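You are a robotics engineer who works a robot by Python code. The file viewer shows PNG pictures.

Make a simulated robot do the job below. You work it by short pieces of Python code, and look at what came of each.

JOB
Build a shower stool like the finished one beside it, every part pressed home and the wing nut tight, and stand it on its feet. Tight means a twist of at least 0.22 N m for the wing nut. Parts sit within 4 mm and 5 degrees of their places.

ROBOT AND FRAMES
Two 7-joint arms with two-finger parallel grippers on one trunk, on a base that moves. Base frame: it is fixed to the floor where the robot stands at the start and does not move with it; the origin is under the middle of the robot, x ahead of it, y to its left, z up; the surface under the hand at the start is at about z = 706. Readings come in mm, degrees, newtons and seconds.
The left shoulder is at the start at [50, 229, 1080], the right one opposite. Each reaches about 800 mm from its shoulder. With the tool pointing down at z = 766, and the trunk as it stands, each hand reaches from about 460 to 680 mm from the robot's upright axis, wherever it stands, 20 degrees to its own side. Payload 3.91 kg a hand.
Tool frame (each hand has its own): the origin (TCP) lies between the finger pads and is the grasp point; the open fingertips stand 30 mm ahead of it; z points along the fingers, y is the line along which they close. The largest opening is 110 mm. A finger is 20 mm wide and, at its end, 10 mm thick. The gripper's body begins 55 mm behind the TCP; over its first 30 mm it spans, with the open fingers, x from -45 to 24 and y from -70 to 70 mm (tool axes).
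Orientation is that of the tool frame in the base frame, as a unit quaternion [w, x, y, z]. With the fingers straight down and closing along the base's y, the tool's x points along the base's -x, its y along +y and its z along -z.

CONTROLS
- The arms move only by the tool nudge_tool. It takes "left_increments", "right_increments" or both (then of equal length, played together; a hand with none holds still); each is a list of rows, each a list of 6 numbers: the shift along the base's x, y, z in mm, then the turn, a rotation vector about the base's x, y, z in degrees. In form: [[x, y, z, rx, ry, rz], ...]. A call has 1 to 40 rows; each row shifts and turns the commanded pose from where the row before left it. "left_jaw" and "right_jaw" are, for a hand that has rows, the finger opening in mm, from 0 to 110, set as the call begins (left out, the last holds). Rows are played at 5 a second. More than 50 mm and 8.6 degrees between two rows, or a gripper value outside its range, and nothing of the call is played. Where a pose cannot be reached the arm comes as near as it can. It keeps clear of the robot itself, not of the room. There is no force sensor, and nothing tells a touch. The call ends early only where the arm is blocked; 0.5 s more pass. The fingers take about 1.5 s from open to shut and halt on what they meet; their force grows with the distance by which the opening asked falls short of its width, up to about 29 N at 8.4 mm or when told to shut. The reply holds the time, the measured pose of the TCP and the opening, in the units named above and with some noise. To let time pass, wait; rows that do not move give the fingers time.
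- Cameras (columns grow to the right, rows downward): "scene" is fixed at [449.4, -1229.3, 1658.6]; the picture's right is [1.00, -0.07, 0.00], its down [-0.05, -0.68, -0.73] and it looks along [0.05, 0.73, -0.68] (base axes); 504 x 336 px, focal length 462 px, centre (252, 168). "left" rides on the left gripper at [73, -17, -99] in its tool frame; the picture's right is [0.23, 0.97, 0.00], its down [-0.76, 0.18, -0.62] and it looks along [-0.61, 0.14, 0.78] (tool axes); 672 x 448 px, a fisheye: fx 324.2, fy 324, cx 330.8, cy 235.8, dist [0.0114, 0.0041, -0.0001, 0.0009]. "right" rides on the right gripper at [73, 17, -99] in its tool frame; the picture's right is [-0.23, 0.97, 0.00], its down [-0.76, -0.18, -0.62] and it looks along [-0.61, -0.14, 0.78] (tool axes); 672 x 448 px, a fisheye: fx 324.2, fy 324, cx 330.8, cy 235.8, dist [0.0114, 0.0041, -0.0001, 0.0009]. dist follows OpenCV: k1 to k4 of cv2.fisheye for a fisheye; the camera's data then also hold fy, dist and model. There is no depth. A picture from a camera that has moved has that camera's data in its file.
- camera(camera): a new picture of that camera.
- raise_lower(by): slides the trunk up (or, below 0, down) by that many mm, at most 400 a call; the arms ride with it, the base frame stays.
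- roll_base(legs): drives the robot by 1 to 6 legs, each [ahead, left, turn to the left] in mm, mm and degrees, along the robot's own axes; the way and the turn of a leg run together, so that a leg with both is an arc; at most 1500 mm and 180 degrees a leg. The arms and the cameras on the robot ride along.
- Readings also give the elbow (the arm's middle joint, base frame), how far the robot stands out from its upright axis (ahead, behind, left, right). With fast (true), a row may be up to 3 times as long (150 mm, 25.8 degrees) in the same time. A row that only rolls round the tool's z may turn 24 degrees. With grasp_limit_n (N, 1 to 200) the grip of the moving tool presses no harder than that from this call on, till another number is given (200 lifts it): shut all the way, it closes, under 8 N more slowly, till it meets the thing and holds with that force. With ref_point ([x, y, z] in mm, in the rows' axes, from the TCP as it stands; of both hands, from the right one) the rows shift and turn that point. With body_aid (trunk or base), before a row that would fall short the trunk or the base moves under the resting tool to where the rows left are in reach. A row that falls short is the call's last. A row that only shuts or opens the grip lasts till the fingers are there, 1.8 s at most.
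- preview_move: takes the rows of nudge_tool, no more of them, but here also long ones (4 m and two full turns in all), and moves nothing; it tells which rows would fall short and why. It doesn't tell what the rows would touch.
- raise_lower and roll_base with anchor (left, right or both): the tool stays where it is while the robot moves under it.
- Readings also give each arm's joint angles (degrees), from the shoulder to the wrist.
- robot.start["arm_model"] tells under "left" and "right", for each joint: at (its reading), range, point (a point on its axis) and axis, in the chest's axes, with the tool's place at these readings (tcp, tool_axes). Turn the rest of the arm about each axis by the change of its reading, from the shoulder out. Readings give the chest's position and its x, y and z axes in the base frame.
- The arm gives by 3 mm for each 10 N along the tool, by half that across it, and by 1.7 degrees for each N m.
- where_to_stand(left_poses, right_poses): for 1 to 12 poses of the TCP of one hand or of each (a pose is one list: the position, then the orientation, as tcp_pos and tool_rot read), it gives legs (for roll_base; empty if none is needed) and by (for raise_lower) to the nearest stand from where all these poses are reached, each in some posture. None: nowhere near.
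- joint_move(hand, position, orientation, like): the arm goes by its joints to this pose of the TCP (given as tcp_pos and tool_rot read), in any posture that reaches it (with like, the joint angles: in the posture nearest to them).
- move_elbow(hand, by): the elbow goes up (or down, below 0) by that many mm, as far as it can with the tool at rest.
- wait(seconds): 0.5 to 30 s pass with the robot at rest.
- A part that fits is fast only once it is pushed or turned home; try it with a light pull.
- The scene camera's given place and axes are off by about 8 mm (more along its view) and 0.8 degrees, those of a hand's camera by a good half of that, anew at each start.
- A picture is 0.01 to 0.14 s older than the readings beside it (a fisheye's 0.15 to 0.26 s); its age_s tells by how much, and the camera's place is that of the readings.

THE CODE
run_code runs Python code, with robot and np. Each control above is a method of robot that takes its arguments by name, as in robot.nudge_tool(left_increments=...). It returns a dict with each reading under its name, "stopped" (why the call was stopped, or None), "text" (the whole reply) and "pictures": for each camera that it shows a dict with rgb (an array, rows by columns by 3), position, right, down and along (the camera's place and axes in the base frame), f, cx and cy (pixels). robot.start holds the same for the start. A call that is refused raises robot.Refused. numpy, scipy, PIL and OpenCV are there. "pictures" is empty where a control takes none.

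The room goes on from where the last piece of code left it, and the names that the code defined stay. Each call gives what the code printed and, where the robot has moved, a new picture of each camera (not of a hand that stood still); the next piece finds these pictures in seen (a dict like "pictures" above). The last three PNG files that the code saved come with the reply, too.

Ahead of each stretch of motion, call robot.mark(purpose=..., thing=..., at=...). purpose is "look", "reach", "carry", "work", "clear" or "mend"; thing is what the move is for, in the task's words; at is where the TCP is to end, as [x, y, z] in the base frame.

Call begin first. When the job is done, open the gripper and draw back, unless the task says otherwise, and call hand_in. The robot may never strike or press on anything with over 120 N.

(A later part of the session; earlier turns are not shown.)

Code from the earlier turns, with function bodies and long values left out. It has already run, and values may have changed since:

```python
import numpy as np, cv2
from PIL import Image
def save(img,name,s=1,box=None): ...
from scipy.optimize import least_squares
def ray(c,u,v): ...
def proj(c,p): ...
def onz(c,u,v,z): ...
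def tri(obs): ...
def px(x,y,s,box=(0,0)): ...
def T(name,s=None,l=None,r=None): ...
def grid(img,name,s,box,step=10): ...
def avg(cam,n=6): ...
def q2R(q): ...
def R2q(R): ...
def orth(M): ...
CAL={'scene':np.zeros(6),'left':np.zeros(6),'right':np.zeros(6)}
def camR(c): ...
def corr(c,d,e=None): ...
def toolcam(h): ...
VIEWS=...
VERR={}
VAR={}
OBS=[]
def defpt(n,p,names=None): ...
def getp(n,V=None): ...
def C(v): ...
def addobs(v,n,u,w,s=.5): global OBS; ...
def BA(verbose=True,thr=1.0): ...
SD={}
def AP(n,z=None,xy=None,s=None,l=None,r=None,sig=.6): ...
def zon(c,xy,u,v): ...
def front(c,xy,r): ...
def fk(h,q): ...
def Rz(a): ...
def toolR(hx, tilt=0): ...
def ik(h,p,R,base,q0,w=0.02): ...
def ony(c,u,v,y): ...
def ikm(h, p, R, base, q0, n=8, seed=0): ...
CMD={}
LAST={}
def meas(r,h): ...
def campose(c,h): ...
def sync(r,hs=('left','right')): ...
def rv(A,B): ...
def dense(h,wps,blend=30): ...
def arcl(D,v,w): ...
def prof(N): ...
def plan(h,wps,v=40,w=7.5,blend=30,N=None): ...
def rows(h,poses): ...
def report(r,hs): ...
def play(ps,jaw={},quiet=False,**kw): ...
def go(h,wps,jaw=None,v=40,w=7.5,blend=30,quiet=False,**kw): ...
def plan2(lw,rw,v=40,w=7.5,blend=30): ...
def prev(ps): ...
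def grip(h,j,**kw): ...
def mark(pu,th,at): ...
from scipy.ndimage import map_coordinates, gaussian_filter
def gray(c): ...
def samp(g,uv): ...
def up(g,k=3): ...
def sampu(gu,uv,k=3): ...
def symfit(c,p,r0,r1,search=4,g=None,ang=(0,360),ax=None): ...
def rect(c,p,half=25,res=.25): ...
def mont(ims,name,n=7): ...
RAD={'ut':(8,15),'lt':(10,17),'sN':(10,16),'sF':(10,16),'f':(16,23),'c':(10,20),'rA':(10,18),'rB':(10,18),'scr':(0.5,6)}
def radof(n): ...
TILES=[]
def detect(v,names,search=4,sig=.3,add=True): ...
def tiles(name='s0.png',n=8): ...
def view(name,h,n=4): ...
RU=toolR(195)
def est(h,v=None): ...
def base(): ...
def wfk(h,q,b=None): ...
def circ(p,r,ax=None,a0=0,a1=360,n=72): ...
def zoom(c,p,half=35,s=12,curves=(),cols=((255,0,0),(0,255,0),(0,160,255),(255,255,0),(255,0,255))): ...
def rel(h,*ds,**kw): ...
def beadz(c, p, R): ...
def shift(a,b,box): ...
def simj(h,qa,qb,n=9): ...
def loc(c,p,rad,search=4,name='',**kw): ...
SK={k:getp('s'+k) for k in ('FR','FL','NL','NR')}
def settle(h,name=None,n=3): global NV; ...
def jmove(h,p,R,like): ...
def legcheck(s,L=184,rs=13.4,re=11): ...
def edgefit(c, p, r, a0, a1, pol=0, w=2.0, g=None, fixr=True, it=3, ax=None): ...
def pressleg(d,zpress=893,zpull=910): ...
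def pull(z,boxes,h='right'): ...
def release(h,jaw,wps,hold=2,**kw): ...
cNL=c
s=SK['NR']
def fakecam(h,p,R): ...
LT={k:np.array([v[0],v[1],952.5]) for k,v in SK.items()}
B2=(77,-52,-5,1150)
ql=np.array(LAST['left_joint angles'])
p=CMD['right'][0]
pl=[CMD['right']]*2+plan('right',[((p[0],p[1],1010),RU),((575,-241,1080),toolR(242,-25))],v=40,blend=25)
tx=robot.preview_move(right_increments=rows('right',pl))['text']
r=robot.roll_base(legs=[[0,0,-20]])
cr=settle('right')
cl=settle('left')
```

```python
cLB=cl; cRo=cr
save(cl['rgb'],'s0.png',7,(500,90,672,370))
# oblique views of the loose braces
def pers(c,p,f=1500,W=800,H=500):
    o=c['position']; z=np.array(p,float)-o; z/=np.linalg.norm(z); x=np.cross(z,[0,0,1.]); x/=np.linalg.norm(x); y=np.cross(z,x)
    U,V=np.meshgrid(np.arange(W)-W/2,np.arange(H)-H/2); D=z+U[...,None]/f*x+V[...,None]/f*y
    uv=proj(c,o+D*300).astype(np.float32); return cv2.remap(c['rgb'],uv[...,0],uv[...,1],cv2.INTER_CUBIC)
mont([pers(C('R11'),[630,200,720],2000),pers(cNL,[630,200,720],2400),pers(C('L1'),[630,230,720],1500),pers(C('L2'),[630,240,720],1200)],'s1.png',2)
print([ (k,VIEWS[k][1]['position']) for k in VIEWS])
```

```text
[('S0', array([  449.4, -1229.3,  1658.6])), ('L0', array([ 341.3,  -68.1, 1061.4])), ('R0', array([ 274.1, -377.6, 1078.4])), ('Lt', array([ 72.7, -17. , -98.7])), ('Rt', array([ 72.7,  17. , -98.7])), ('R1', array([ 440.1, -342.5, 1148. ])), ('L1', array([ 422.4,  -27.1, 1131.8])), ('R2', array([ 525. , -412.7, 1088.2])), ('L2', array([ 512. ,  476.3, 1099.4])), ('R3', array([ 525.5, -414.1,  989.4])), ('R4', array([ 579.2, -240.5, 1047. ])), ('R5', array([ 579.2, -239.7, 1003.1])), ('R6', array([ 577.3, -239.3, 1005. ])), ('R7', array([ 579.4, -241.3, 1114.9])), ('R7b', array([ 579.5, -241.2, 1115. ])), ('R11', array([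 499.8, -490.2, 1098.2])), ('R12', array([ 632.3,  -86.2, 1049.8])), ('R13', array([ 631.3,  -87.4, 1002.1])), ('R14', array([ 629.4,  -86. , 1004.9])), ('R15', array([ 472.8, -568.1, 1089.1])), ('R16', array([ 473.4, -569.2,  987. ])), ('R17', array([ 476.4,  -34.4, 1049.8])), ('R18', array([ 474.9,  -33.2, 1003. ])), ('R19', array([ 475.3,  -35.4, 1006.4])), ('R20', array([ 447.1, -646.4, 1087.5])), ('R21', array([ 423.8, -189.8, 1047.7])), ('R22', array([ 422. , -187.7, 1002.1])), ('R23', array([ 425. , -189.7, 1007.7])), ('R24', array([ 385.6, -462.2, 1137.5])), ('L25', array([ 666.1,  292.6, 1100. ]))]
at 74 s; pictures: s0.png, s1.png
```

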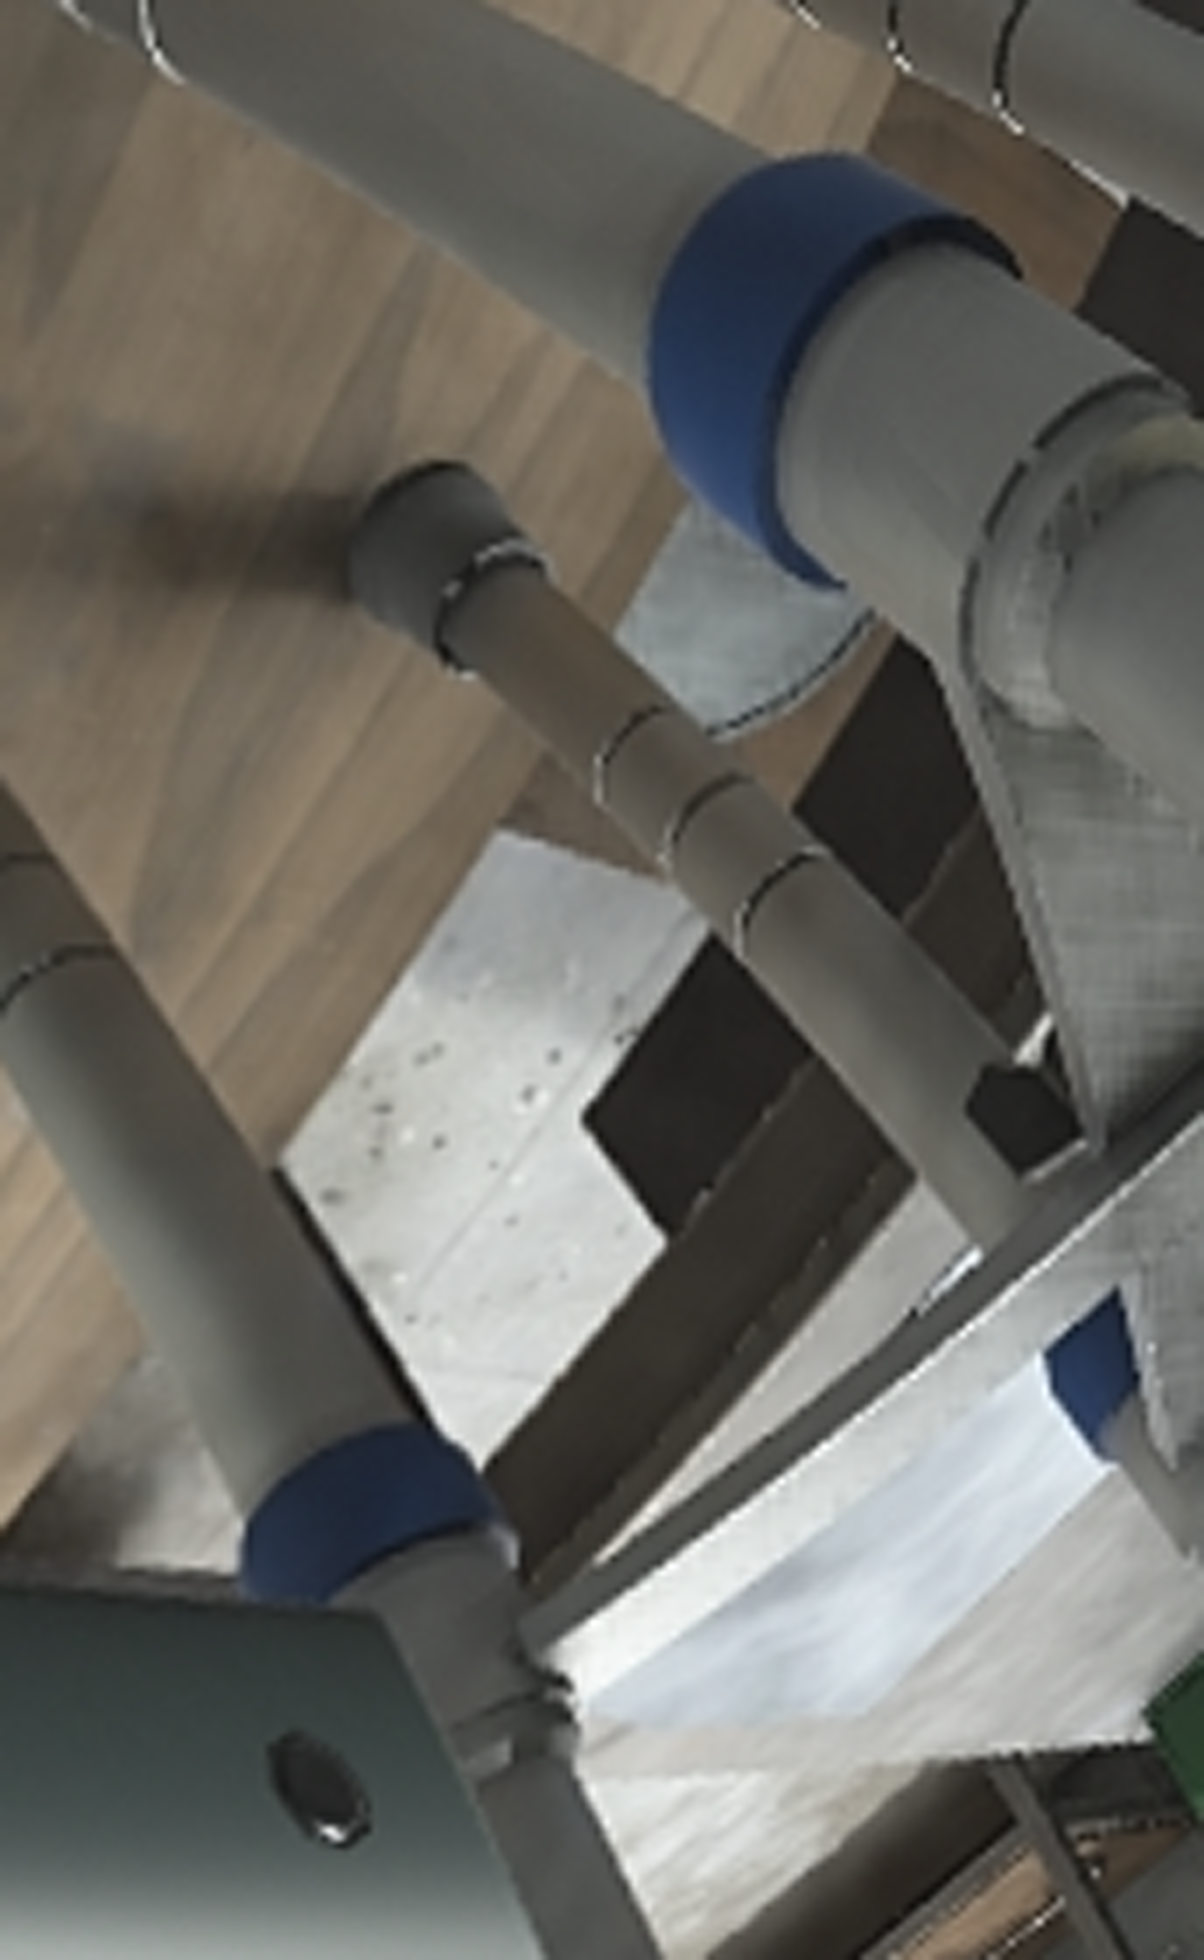

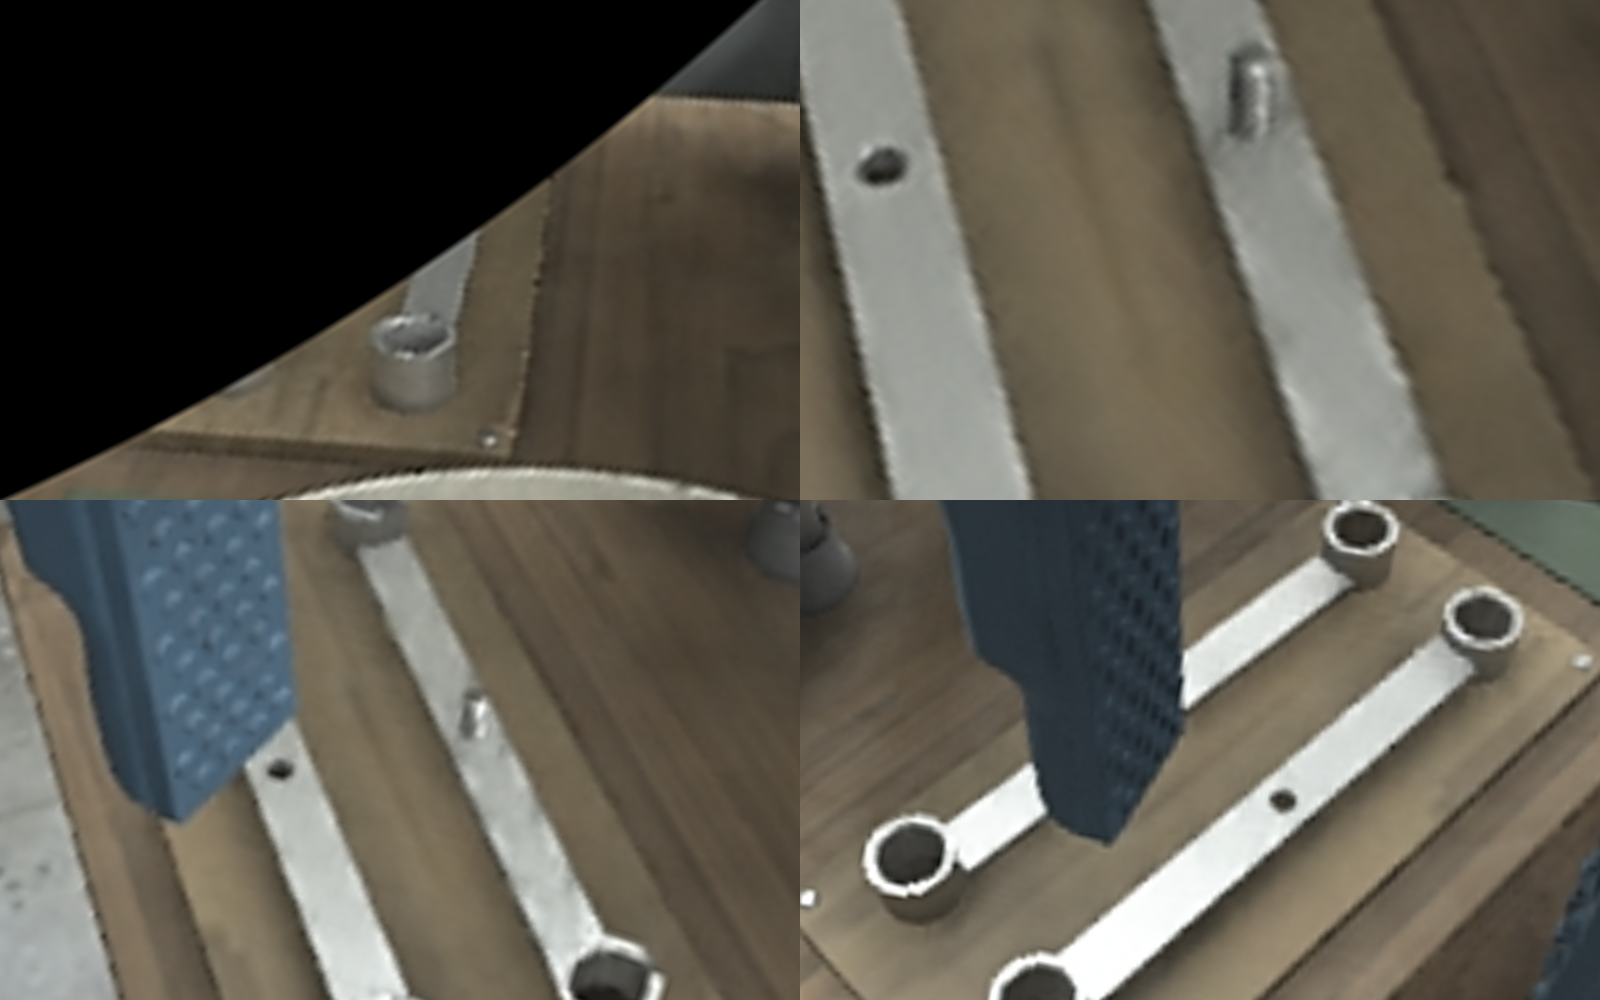

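```python
RAD['hole']=(2,7)
defpt('hole',[*(getp('rA1')+getp('rA2'))[:2]/2,723])
for v in ('L25','L2','L1','R17','R12'): detect(v,['hole'],search=5)
detect('L25',['rB1','scr5','scr6'],search=4); detect('R17',['rA1','rB1','rA2','rB2','scr5','scr6','c3'],search=4); detect('R12',['rB1','rA2','rB2','scr6','scr3'],search=4)
detect('R24',['lt1','lt2','lt3','c3','c4','scr3'],search=5)
tiles()
VSIG=np.array([.8,.8,.8,.06,.06,.06])
OBS=[o for o in OBS if not(o[0]=='L0' and o[1]=='rA2')]
BA()
for n in ('hole','rA1','rA2','rB1','rB2'): print(n,getp(n))
print({k:round(float(v),1) for k,v in SD.items() if k[0] in'zh'},{k:round(v,1) for k,v in VAR.items() if k[0]=='z'})
print({k:v[:3] for k,v in VERR.items()})
mb=(getp('rB1')+getp('rB2'))/2
mont([zoom(C(v),mb,20,10,[np.array([[mb[0],mb[1],z] for z in (710,715,720,725,730,735,740,745)])]) for v in ('R17','R12','L1','L25')],'s1.png',4)
```

```text
scene ['0.33', '5.37', '0.69', '0.49', '-0.33', '-0.22'] ['1.93', '1.51', '2.15', '0.07', '0.08', '0.10']
left ['-0.36', '0.60', '4.49', '-0.55', '-0.10', '-0.11'] ['0.27', '0.50', '0.96', '0.10', '0.07', '0.06']
right ['-2.72', '-3.18', '-0.64', '0.06', '0.07', '-0.02'] ['0.22', '0.48', '0.93', '0.08', '0.05', '0.05']
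  res S0 mat1 [-1.  -0.3]
  res S0 mat2 [ 1.3 -0.2]
hole [591.6 247.6 723.1]
rA1 [554.6 137.3 731.8]
rA2 [628.9 357.7 731.8]
rB1 [617.9 113.3 731.8]
rB2 [696.7 331.9 731.8]
{'zbead': 1.7, 'zboard': 2.7, 'zcol': 1.0, 'zfoot': 1.0, 'zlt': 1.0, 'zmat': 1.4, 'zring': 1.0, 'zscr': 1.0, 'zsock': 1.0, 'ztab': 1.8, 'zut': 0.9, 'hole.x': 0.6, 'hole.y': 0.6, 'hole.z': 1.0} {'zscr': np.float64(707.6), 'zmat': np.float64(699.5), 'zsock': np.float64(758.2), 'zfoot': np.float64(741.5), 'zcol': np.float64(725.6), 'zring': np.float64(731.8), 'ztab': np.float64(693.6), 'zbead': np.float64(811.9), 'zut': np.float64(937.9), 'zboard': np.float64(711.4), 'zlt': np.float64(937.6)}
{'L0': array([-0. , -0.5, -0.8]), 'R0': array([ 0.9, -0.8, -0.1]), 'R1': array([-0.2,  0.3, -0.5]), 'L1': array([-0.4,  0.2, -0.4]), 'R2': array([ 0.3,  0.8, -0.5]), 'L2': array([0.1, 0.3, 0.5]), 'R3': array([-0.3, -0.1,  0.8]), 'R12': array([ 0.4, -1.1,  0.3]), 'R15': array([ 0.6, -0.8,  0.7]), 'R17': array([0. , 0.1, 0.2]), 'R20': array([-0.6,  0.2,  0.3]), 'R24': array([-0.1,  0.6, -0.1]), 'L25': array([ 0.3,  0.2, -0.6])}
at 74 s; pictures: s0.png, s1.png
```

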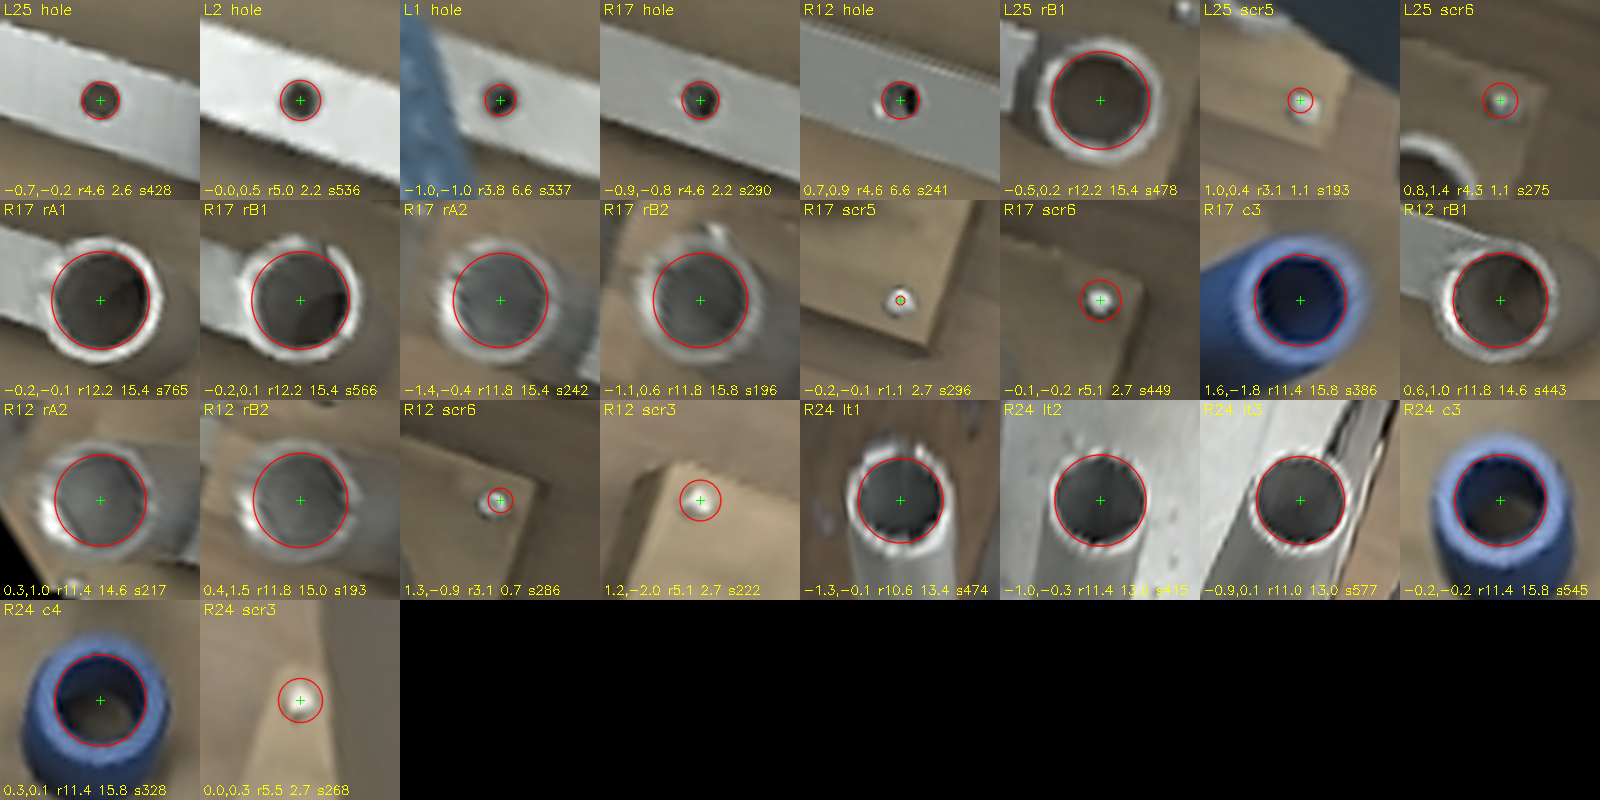

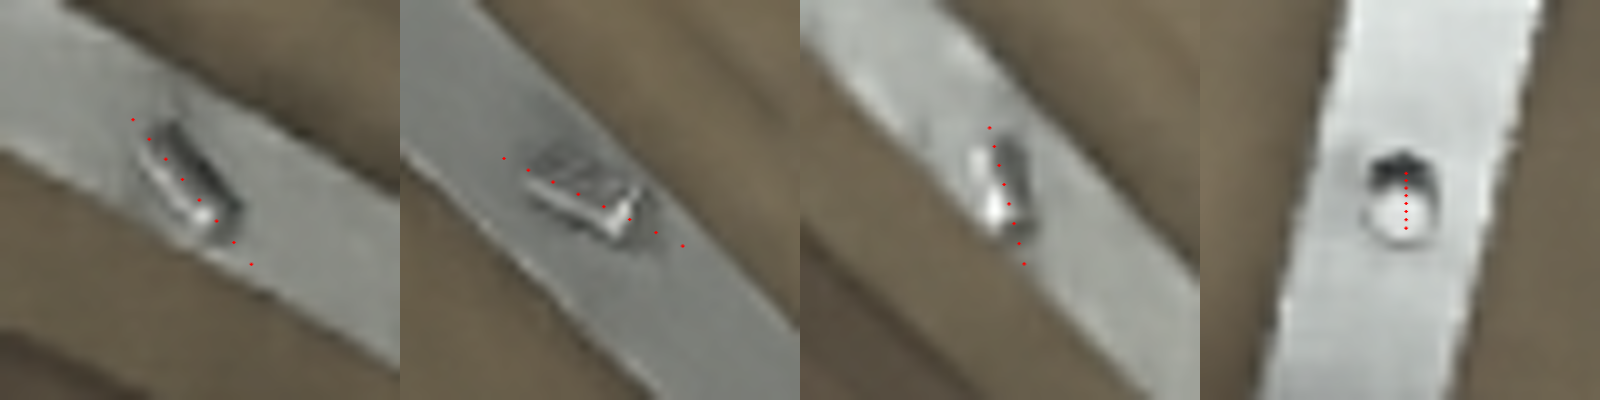

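```python
def hd(v): return np.degrees(np.arctan2(v[1],v[0]))
def uv2(a): return np.array([np.cos(np.radians(a)),np.sin(np.radians(a)),0])
CMD['left']=((cLB['tp']+np.array(LAST['left_tcp_pos']))/2,cLB['tR'])
CMD['right']=((cRo['tp']+np.array(LAST['right_tcp_pos']))/2,cRo['tR'])
hB=hd(getp('rB2')-getp('rB1')); g=mb-12*uv2(hB); print(hB,g,np.linalg.norm(getp('rB2')-getp('rB1')),np.linalg.norm(getp('rA2')-getp('rA1')))
mark('reach','brace with stud',[g[0],g[1],739.5])
r=go('left',[((g[0],g[1],830),toolR(hB)),(g[0],g[1],739.5)],v=38)
c=settle('left'); cB0=c
print(c['tp'],rv(toolR(hB),c['tR']))
loc(c,getp('rB1'),(10,18),name='rB1'); TILES.clear()
```

```text
70.17384221764445 [653.2 211.3 731.8] 232.39991093742805 232.636527998323
left tcp [654.5 210.1 740.2] err [ 1.3 -1.2  0.7] rot [-0.  -0.2  0.1] jaw 50.5 q [ 64  37 -84  58  77 -70 -82] elb [ 394  324 1034]
[654.7 211.5 740.3] [ 0. -0.  0.]
rB1 [621.1 109.4 731.8] d [ 3.2 -3.9  0. ] (np.float64(10.2), np.float64(16.6)) 0
at 77 s; pictures: scene, left
```

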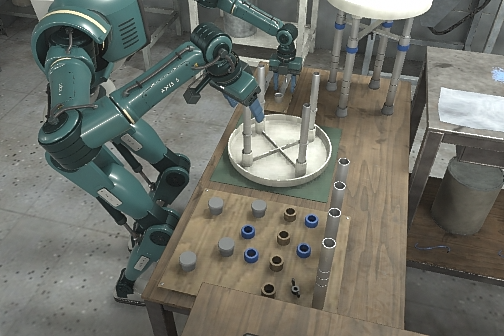

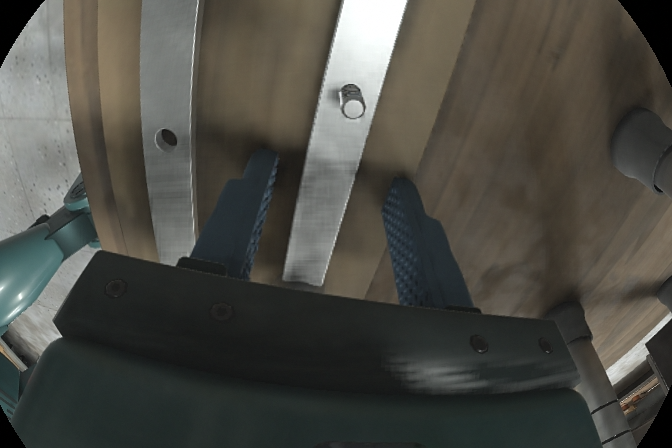

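```python
def overlay(c,curves,s=2,name='s0.png'):
    im=cv2.resize(c['rgb'],None,fx=s,fy=s,interpolation=cv2.INTER_CUBIC); cols=((255,0,0),(0,255,0),(0,160,255),(255,255,0),(255,0,255))
    for i,cv in enumerate(curves):
        for a in (proj(c,np.atleast_2d(cv))+.5)*s-.5: cv2.circle(im,(int(a[0]*16),int(a[1]*16)),20,cols[i%len(cols)],-1,cv2.LINE_AA,4)
    Image.fromarray(im).save(name)
overlay(c,[circ([*mb[:2],735],4),circ(getp('hole'),4.6),circ(getp('rB1'),15),circ([*mb[:2],719],4),circ([837,224.6,697],20)])
print(onz(c,352,109,735),onz(c,166,139,723),c['position'])
sc=avg('scene',4); VIEWS['Sx']=('scene',sc); save(sc['rgb'],'s1.png',9,(235,30,325,125))
```

```text
[665.5 251.7 735. ] [592.3 248.2 723. ] [662.6 282.4 835.9]
at 77 s; pictures: s0.png, s1.png
```

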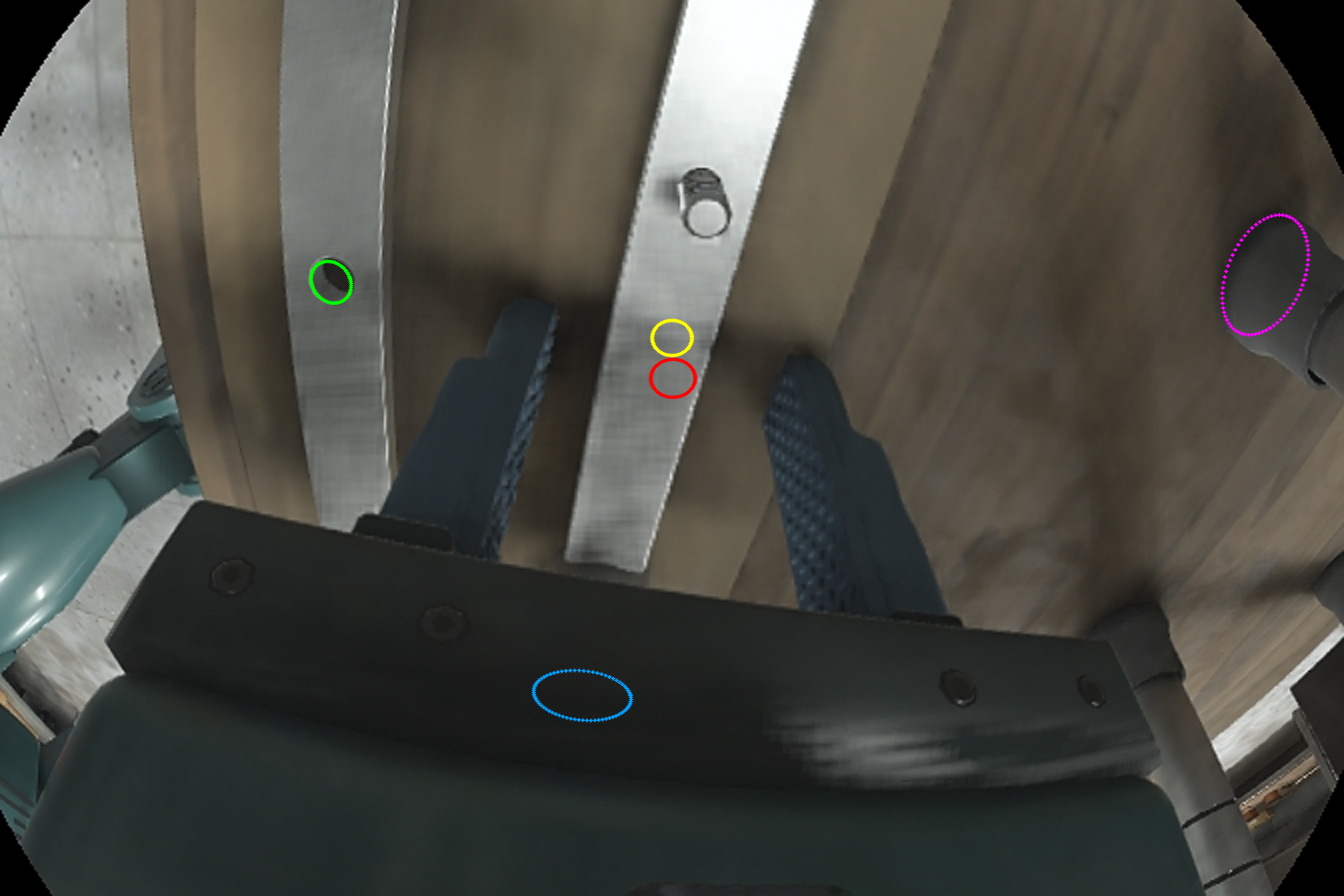

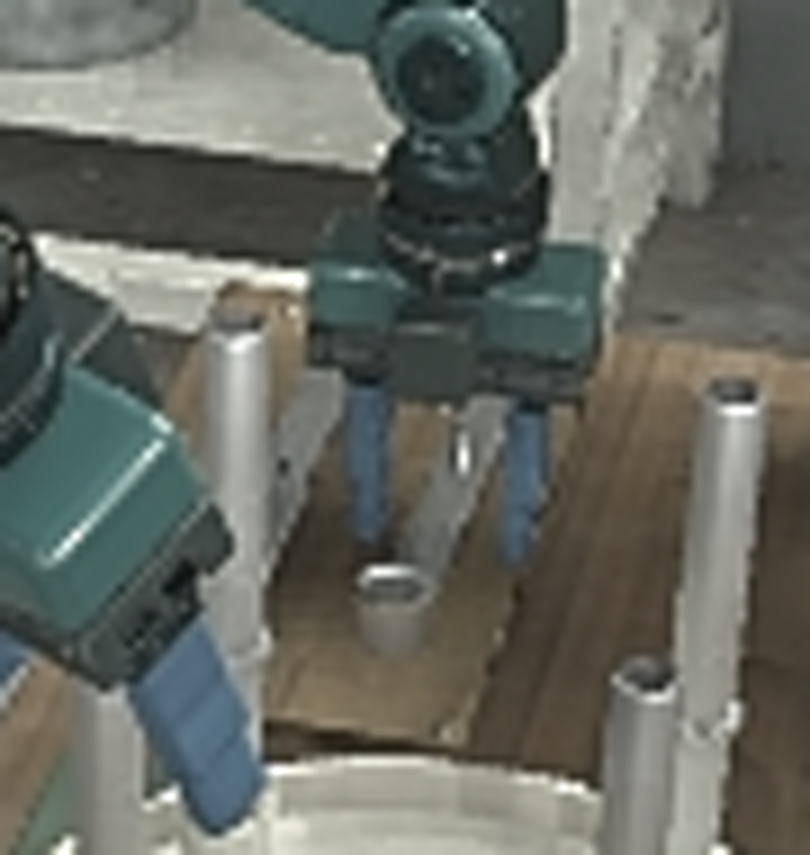

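```python
def barfit(c,p,h,z,xs,hw=11,w=5):
    # edges of a flat bar at height z: returns centre-line point, heading, width
    gu=up(gray(c)); p=np.array([p[0],p[1],z],float)
    for it in range(3):
        a=uv2(h); n=uv2(h+90); ds=np.arange(-w,w,.1); E=[]
        for sg in (1,-1):
            I=sampu(gu,proj(c,p+xs[None,:,None]*a+(sg*(hw+ds))[:,None,None]*n)); G=np.abs(np.gradient(gaussian_filter(I,(2,1.5)),axis=0)); E.append(sg*(hw+ds[G.argmax(0)]))
        s_=least_squares(lambda x:np.concatenate([x[0]+x[1]*xs+x[2]-E[0],x[0]+x[1]*xs-x[2]-E[1]]),[0,0,hw],loss='cauchy',f_scale=.2)
        p=p+n*s_.x[0]; h+=np.degrees(s_.x[1]); hw=s_.x[2]; w=max(1.2,w/2)
    return p,h,2*hw,np.median(np.abs(s_.fun))
st_=loc(c,onz(c,353,109,735),(1.5,5.5),2,name='stud top'); 
print(barfit(c,st_,hB,719,np.arange(-105,30,2.)))
print(barfit(c,getp('hole'),71.4,723,np.arange(-60,40,2.)))
tiles()
save(c['rgb'],'s1.png',14,(325,70,385,130))
```

```text
stud top [665.9 251.9 735. ] d [0.1 0.3 0. ] (np.float64(3.7), np.float64(2.9)) 762
(array([665.4, 252.1, 719. ]), np.float64(70.62013318503794), np.float64(21.245209248094604), np.float64(0.06311607857767942))
(array([591.9, 247.5, 723. ]), np.float64(71.33152187555548), np.float64(22.301788483641825), np.float64(0.05132050333349092))
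at 77 s; pictures: s0.png, s1.png
```

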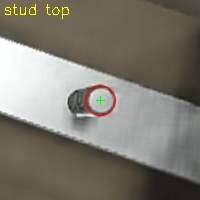

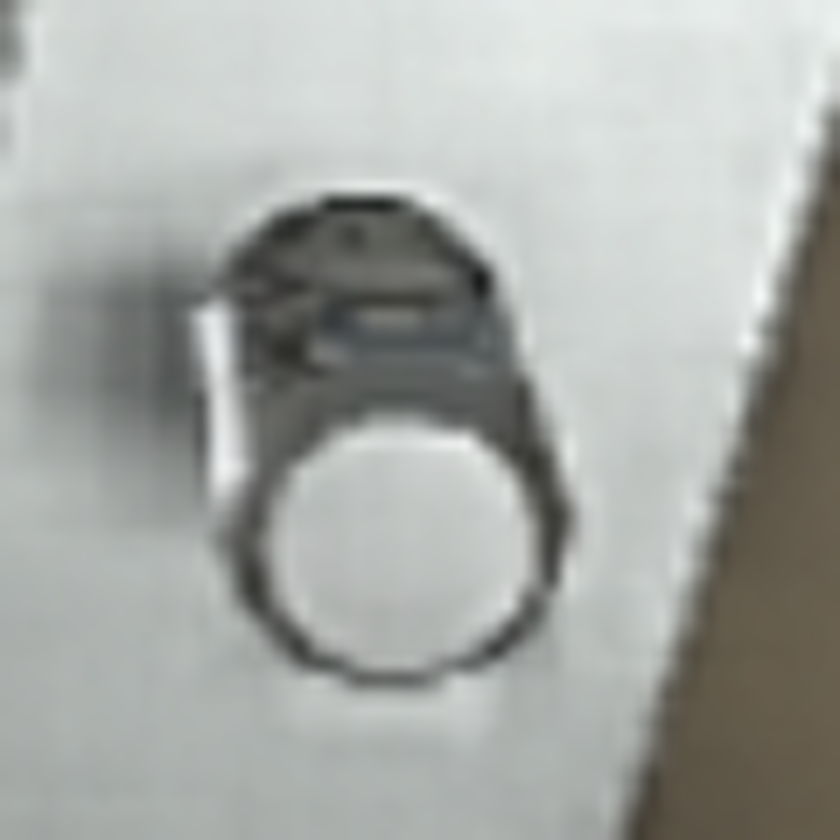

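```python
stud=np.array([665.6,252.0,735]); g=stud-12*uv2(70.6); d=g-c['tp']; p=CMD['left'][0]
mark('reach','brace with stud',[g[0],g[1],739.5])
r=go('left',[((p[0]+d[0],p[1]+d[1],739),toolR(70.6))],v=15); r=grip('left',0)
c=settle('left'); cB1=c
st_=loc(c,stud,(1.5,5.5),3,name='stud top'); bf=barfit(c,st_,70.6,719,np.r_[np.arange(-105,-50,2.),np.arange(8,60,2.)]); print(bf); TILES.clear()
print('tool',c['tp'],hd(c['tR'][:,0]),'stud in tool',c['tR'].T@(st_-c['tp']),'bar',c['tR'].T@(bf[0]-c['tp']))
```

```text
left tcp [660.9 239.9 739.7] err [ 0.8 -0.6  0.7] rot [-0.3 -0.   0.2] jaw 50.5 q [ 64  38 -85  54  80 -69 -87] elb [ 393  325 1039]
left tcp [660.  241.2 739.8] err [-0.1  0.7  0.8] rot [0. 0. 0.] jaw 21.3 q [ 64  38 -85  54  80 -69 -88] elb [ 393  327 1040]
stud top [662.8 252.6 735. ] d [-2.8  0.6  0. ] (np.float64(3.3), np.float64(1.7)) 44
(array([663. , 252.5, 719. ]), np.float64(70.90624119227247), np.float64(20.910459224202604), np.float64(0.0674295170232675))
tool [659.6 242.6 739.9] 70.5892738081836 stud in tool [10.5 -0.3  4.9] bar [10.5 -0.2 20.9]
at 79 s; pictures: scene, left
```

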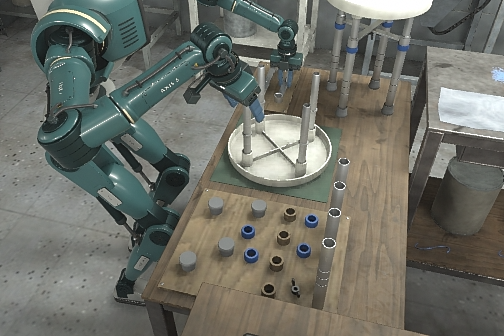

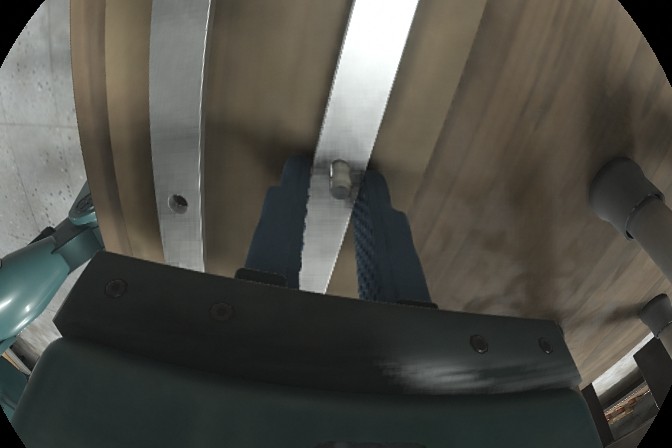

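```python
h0=loc(cB0,getp('hole'),(2,7),2,name='hole0'); h1=loc(cB1,getp('hole'),(2,7),3,name='hole1')
e1=edgefit(cB1,st_,3.7,130,370,0,1.0,fixr=False); print(e1)
b0=edgefit(cB0,[665.6,252,719],4,0,140,1,1.2); b1=edgefit(cB1,[st_[0],st_[1],719],4,0,140,1,1.2); print(b0,b1)
mont([zoom(cB1,st_+[0,0,-8],28,14),zoom(cB1,st_+[0,0,-8],28,14,[circ(e1[0],e1[1]),circ(b1[0],4)])],'s1.png',2)
for k in LT: LT[k]=loc(cRo,LT[k],(7,13),4,name=k)
csx=C('Sx')
for k in LT: loc(csx,LT[k],(7,13),4,name='S '+k)
tiles(n=5)
```

```text
hole0 [592.2 247.8 723.1] d [0.6 0.3 0. ] (np.float64(5.0), np.float64(5.8)) 185
hole1 [591.2 248.4 723.1] d [-0.4  0.8  0. ] (np.float64(4.6), np.float64(5.8)) 149
(array([663.3, 253. , 735. ]), np.float64(3.5673951162735937), np.float64(0.12883705211013818))
(array([665.7, 252.6, 719. ]), 4, np.float64(0.007642633627472384)) (array([663.6, 254. , 719. ]), 4, np.float64(0.09624642801700521))
FR [ 651.7 -238.2  952.5] d [-2.3  0.4  0. ] (np.float64(8.0), np.float64(10.8)) 175
FL [703.5 -82.7 952.5] d [-2.2  0.4  0. ] (np.float64(7.2), np.float64(12.0)) 48
NL [546.4 -31.3 952.5] d [-4.1  0.1  0. ] (np.float64(8.0), np.float64(11.2)) 48
NR [ 495.9 -186.6  952.5] d [-2.7 -0.1  0. ] (np.float64(8.4), np.float64(10.8)) 187
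S FR [ 653.2 -237.7  952.5] d [1.5 0.5 0. ] (np.float64(7.2), np.float64(11.2)) 61
S FL [703.5 -80.6 952.5] d [0.  2.1 0. ] (np.float64(8.4), np.float64(12.8)) 116
S NL [547.6 -27.1 952.5] d [1.2 4.1 0. ] (np.float64(9.2), np.float64(12.8)) 65
S NR [ 492.5 -181.6  952.5] d [-3.4  5.   0. ] (np.float64(10.0), np.float64(7.2)) 3
at 79 s; pictures: s1.png, s0.png
```

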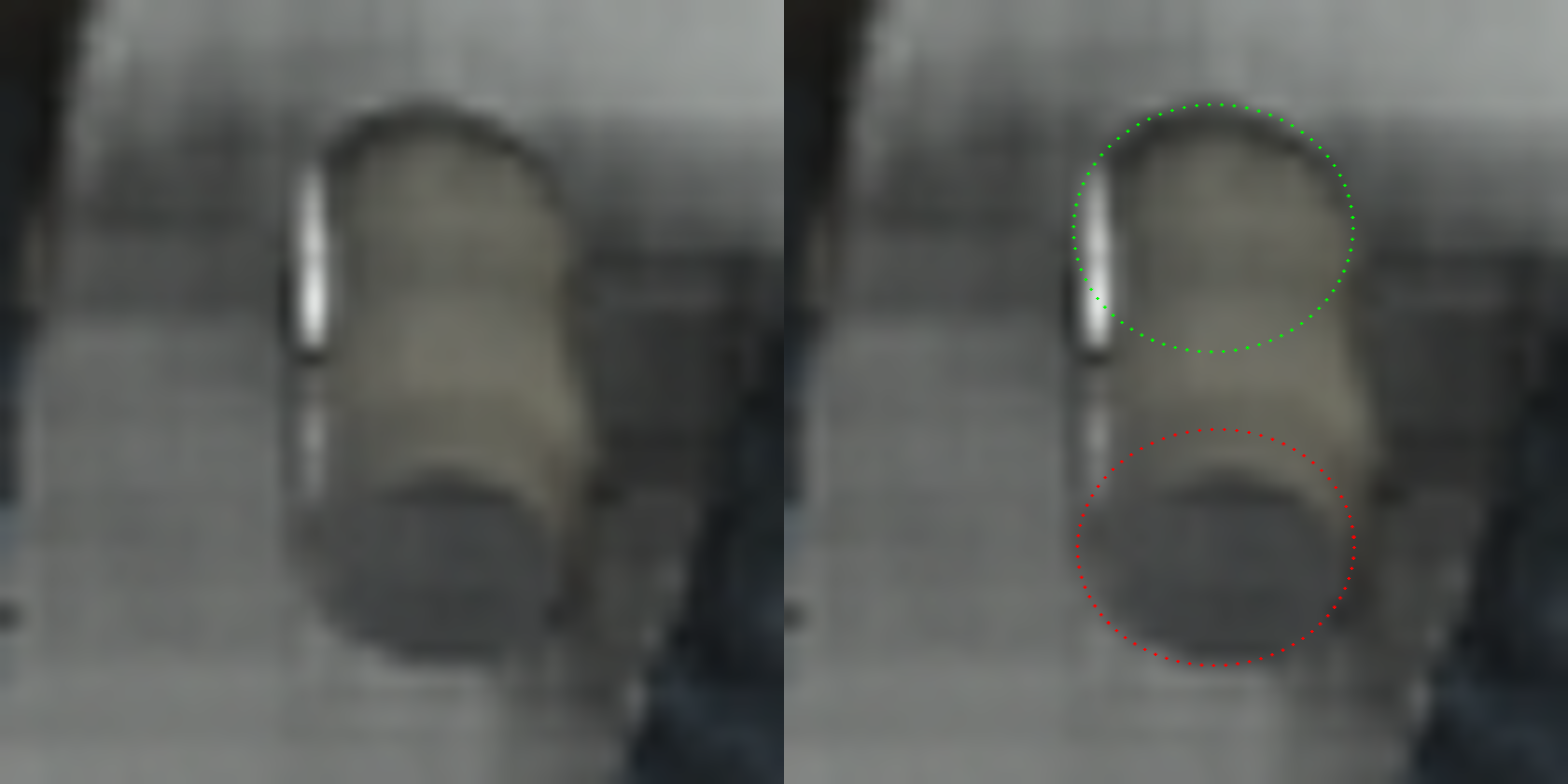

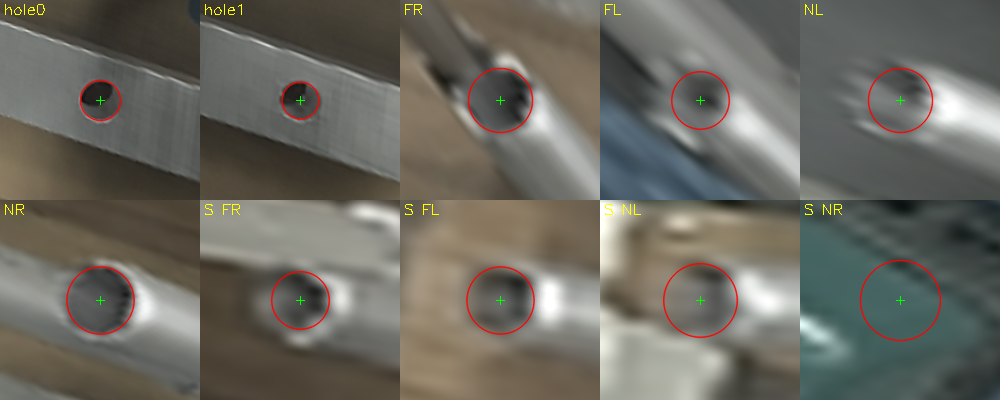

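```python
ctr=np.array([599.9,-134.2,0]); hS=116.7; g=ctr-11.6*uv2(hS); p=CMD['left'][0]
pl=plan('left',[((p[0]-10,p[1]-15,1020),toolR(78)),((g[0],g[1],1020),toolR(hS)),(g[0],g[1],997)],v=44,blend=[70,20])
print(robot.preview_move(left_increments=rows('left',pl))['text'])
for a in pl:
    q=a[0]+a[1]@np.array([11.6-116,0,33]); print(a[0],q,round(np.linalg.norm(q[:2]-LT['NL'][:2])),round(np.linalg.norm(q[:2]-LT['FL'][:2])))
```

```text
every row is in reach
[659.6 239.7 753.9] [625.6 141.  720.9] 190 237
[658.5 238.  785.7] [625.9 138.8 752.7] 188 235
[656.9 235.7 828.2] [626.3 135.9 795.2] 185 232
[655.4 233.5 870.7] [626.8 133.1 837.7] 183 229
[653.9 231.2 913.2] [627.2 130.3 880.2] 181 226
[652.4 228.8 955.7] [627.7 127.4 922.7] 178 223
[649.6 215.3 995.4] [628.9 113.  962.4] 166 209
[ 644.7  180.3 1017.4] [631.4  76.7 984.4] 137 175
[ 639.5  138.2 1020. ] [634.3  33.9 987. ] 109 136
[ 634.4   95.9 1020. ] [637.2  -8.4 987. ] 94 100
[ 629.2   53.7 1020. ] [640.1 -50.2 987. ] 96 71
[ 624.1   11.4 1020. ] [642.9 -91.3 987. ] 114 61
[ 618.9  -30.9 1020. ] [ 645.6 -131.8  987. ] 141 76
[ 613.8  -73.1 1020. ] [ 648.2 -171.7  987. ] 173 105
[ 608.7 -115.4 1020. ] [ 650.5 -211.   987. ] 208 139
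[ 605.2 -144.1 1011.8] [ 652.  -237.4  978.8] 232 163
[ 605.1 -144.6  997. ] [ 652.  -237.8  964. ] 232 163
at 79 s; pictures: scene
```

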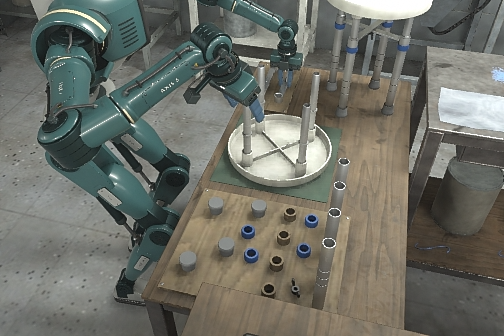

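```python
mark('carry','brace with stud',[g[0],g[1],861])
r=play({'left':pl})
cl=settle('left'); cr=settle('right')
print(cl['tp'],hd(cl['tR'][:,0]),rv(toolR(hS),cl['tR']))
a1=loc(cl,LT['FL'],(7,13),5,name='L FL'); a2=loc(cl,LT['NR'],(7,13),5,name='L NR'); print('mid',(a1+a2)/2,'head',hd(a1-a2)+90,np.linalg.norm(a1-a2))
sp=cl['tp']+cl['tR']@np.array([11.6,-.1,4.9]); print('stud',sp)
print('slip',shift(cB1,cl,(325,155,356,202)))
tiles()
rings=[cl['tp']+cl['tR']@np.array([11.6+sg*116.2,0,8]) for sg in (-1,1)]
mont([zoom(cr,LT[k]+[0,0,20],30,13,[circ(q,12.1),circ(q-[0,0,26],15.4,n=40),circ(LT[k],9.5,n=30)]) for k,q in zip(('FR','NL'),rings)],'s1.png',2)
```

```text
left tcp [ 606.2 -144.3  998.3] err [1.1 0.3 1.3] rot [ 0.2  0.  -0.1] jaw 21.3 q [ 90  -3 -81  55  84 -98  -1] elb [ 452  106 1154]
[ 607.6 -144.7  997.7] 116.60950850207144 [ 0.2  0.  -0.1]
L FL [704.9 -81.9 952.5] d [1.4 0.7 0. ] (np.float64(8.8), np.float64(10.0)) 1129
L NR [ 497.6 -188.   952.5] d [ 1.7 -1.4  0. ] (np.float64(9.2), np.float64(10.0)) 680
mid [ 601.2 -135.   952.5] head 117.09072654328051 232.88053349101207
stud [ 602.3 -134.4  992.8]
slip (-19.37, -7.63)
at 84 s; pictures: scene, left, s0.png, s1.png
```

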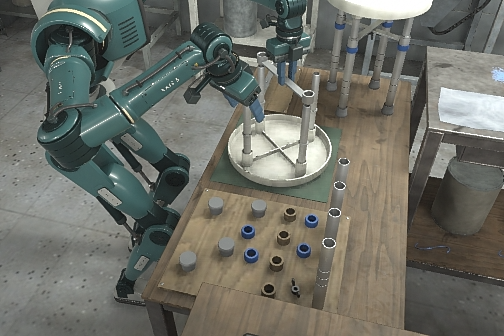

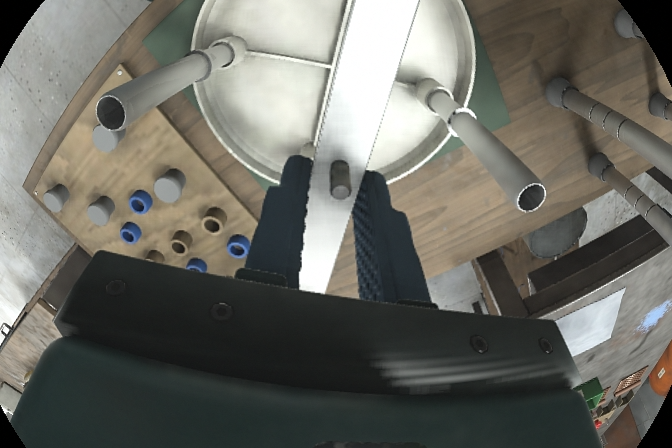

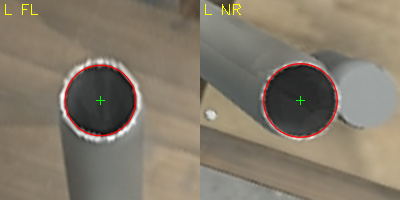

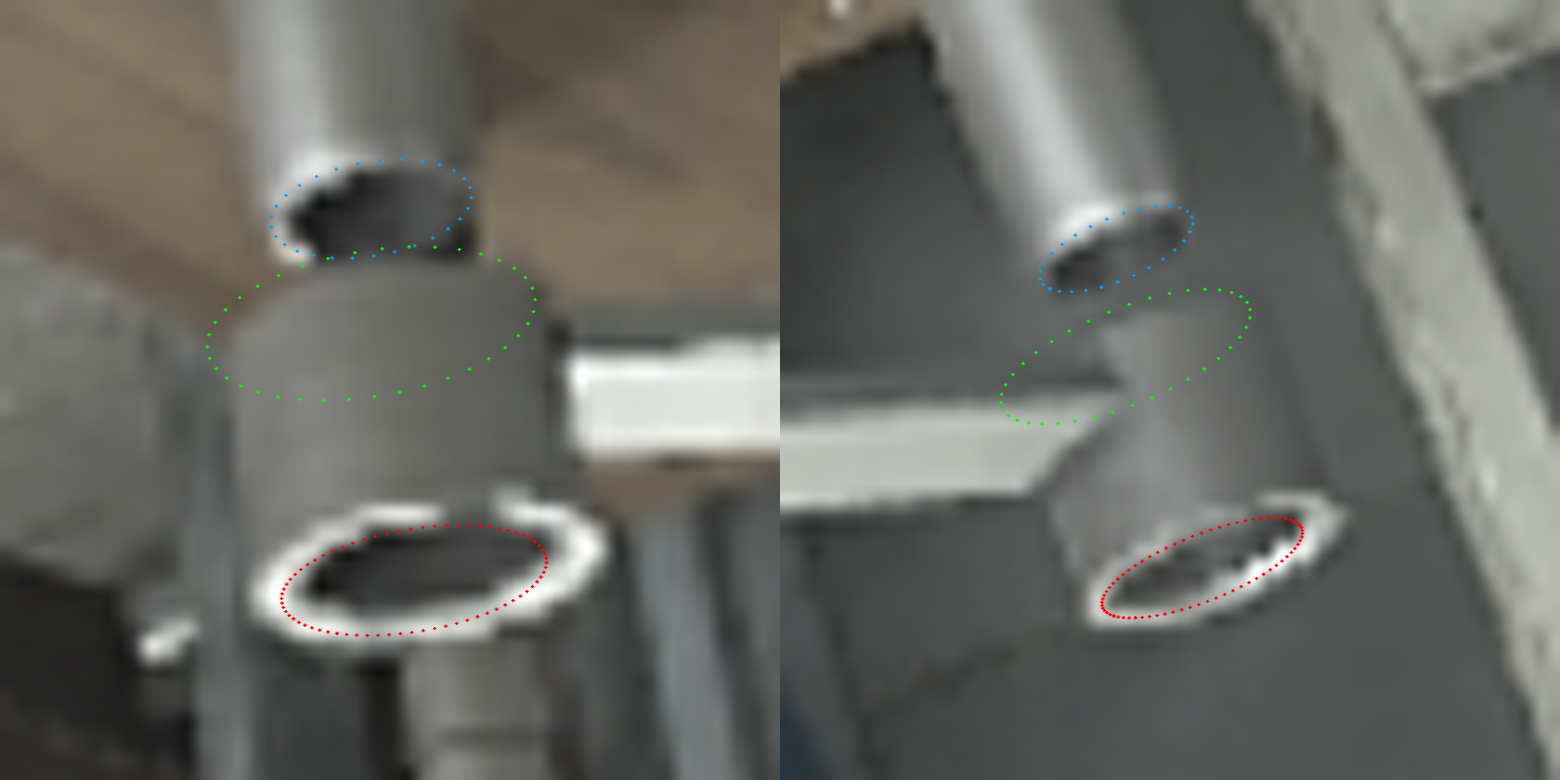

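```python
def adj(h,d,yaw=0,about=None):
    p,R=CMD[h]; Q=Rz(yaw); a=p if about is None else np.array([about[0],about[1],p[2]])
    return (a+Q@(p-a)+np.array(d,float),Q@R)
a=adj('left',(-1.4,-.6,-4),.35,sp)
r=go('left',[a,a[0]+[0,0,-22]],v=7,blend=2)
cl2=settle('left'); cr=settle('right')
mont([zoom(cr,LT[k]+[0,0,5],30,13) for k in ('FR','NL')],'s1.png',2)
```

```text
left tcp [ 604.5 -146.7  970.9] err [ 0.7 -1.6 -0.1] rot [ 0.2  0.1 -0.1] jaw 21.3 q [ 87  -3 -82  56  82 -96   0] elb [ 450  109 1132]
at 86 s; pictures: scene, left, s1.png
```

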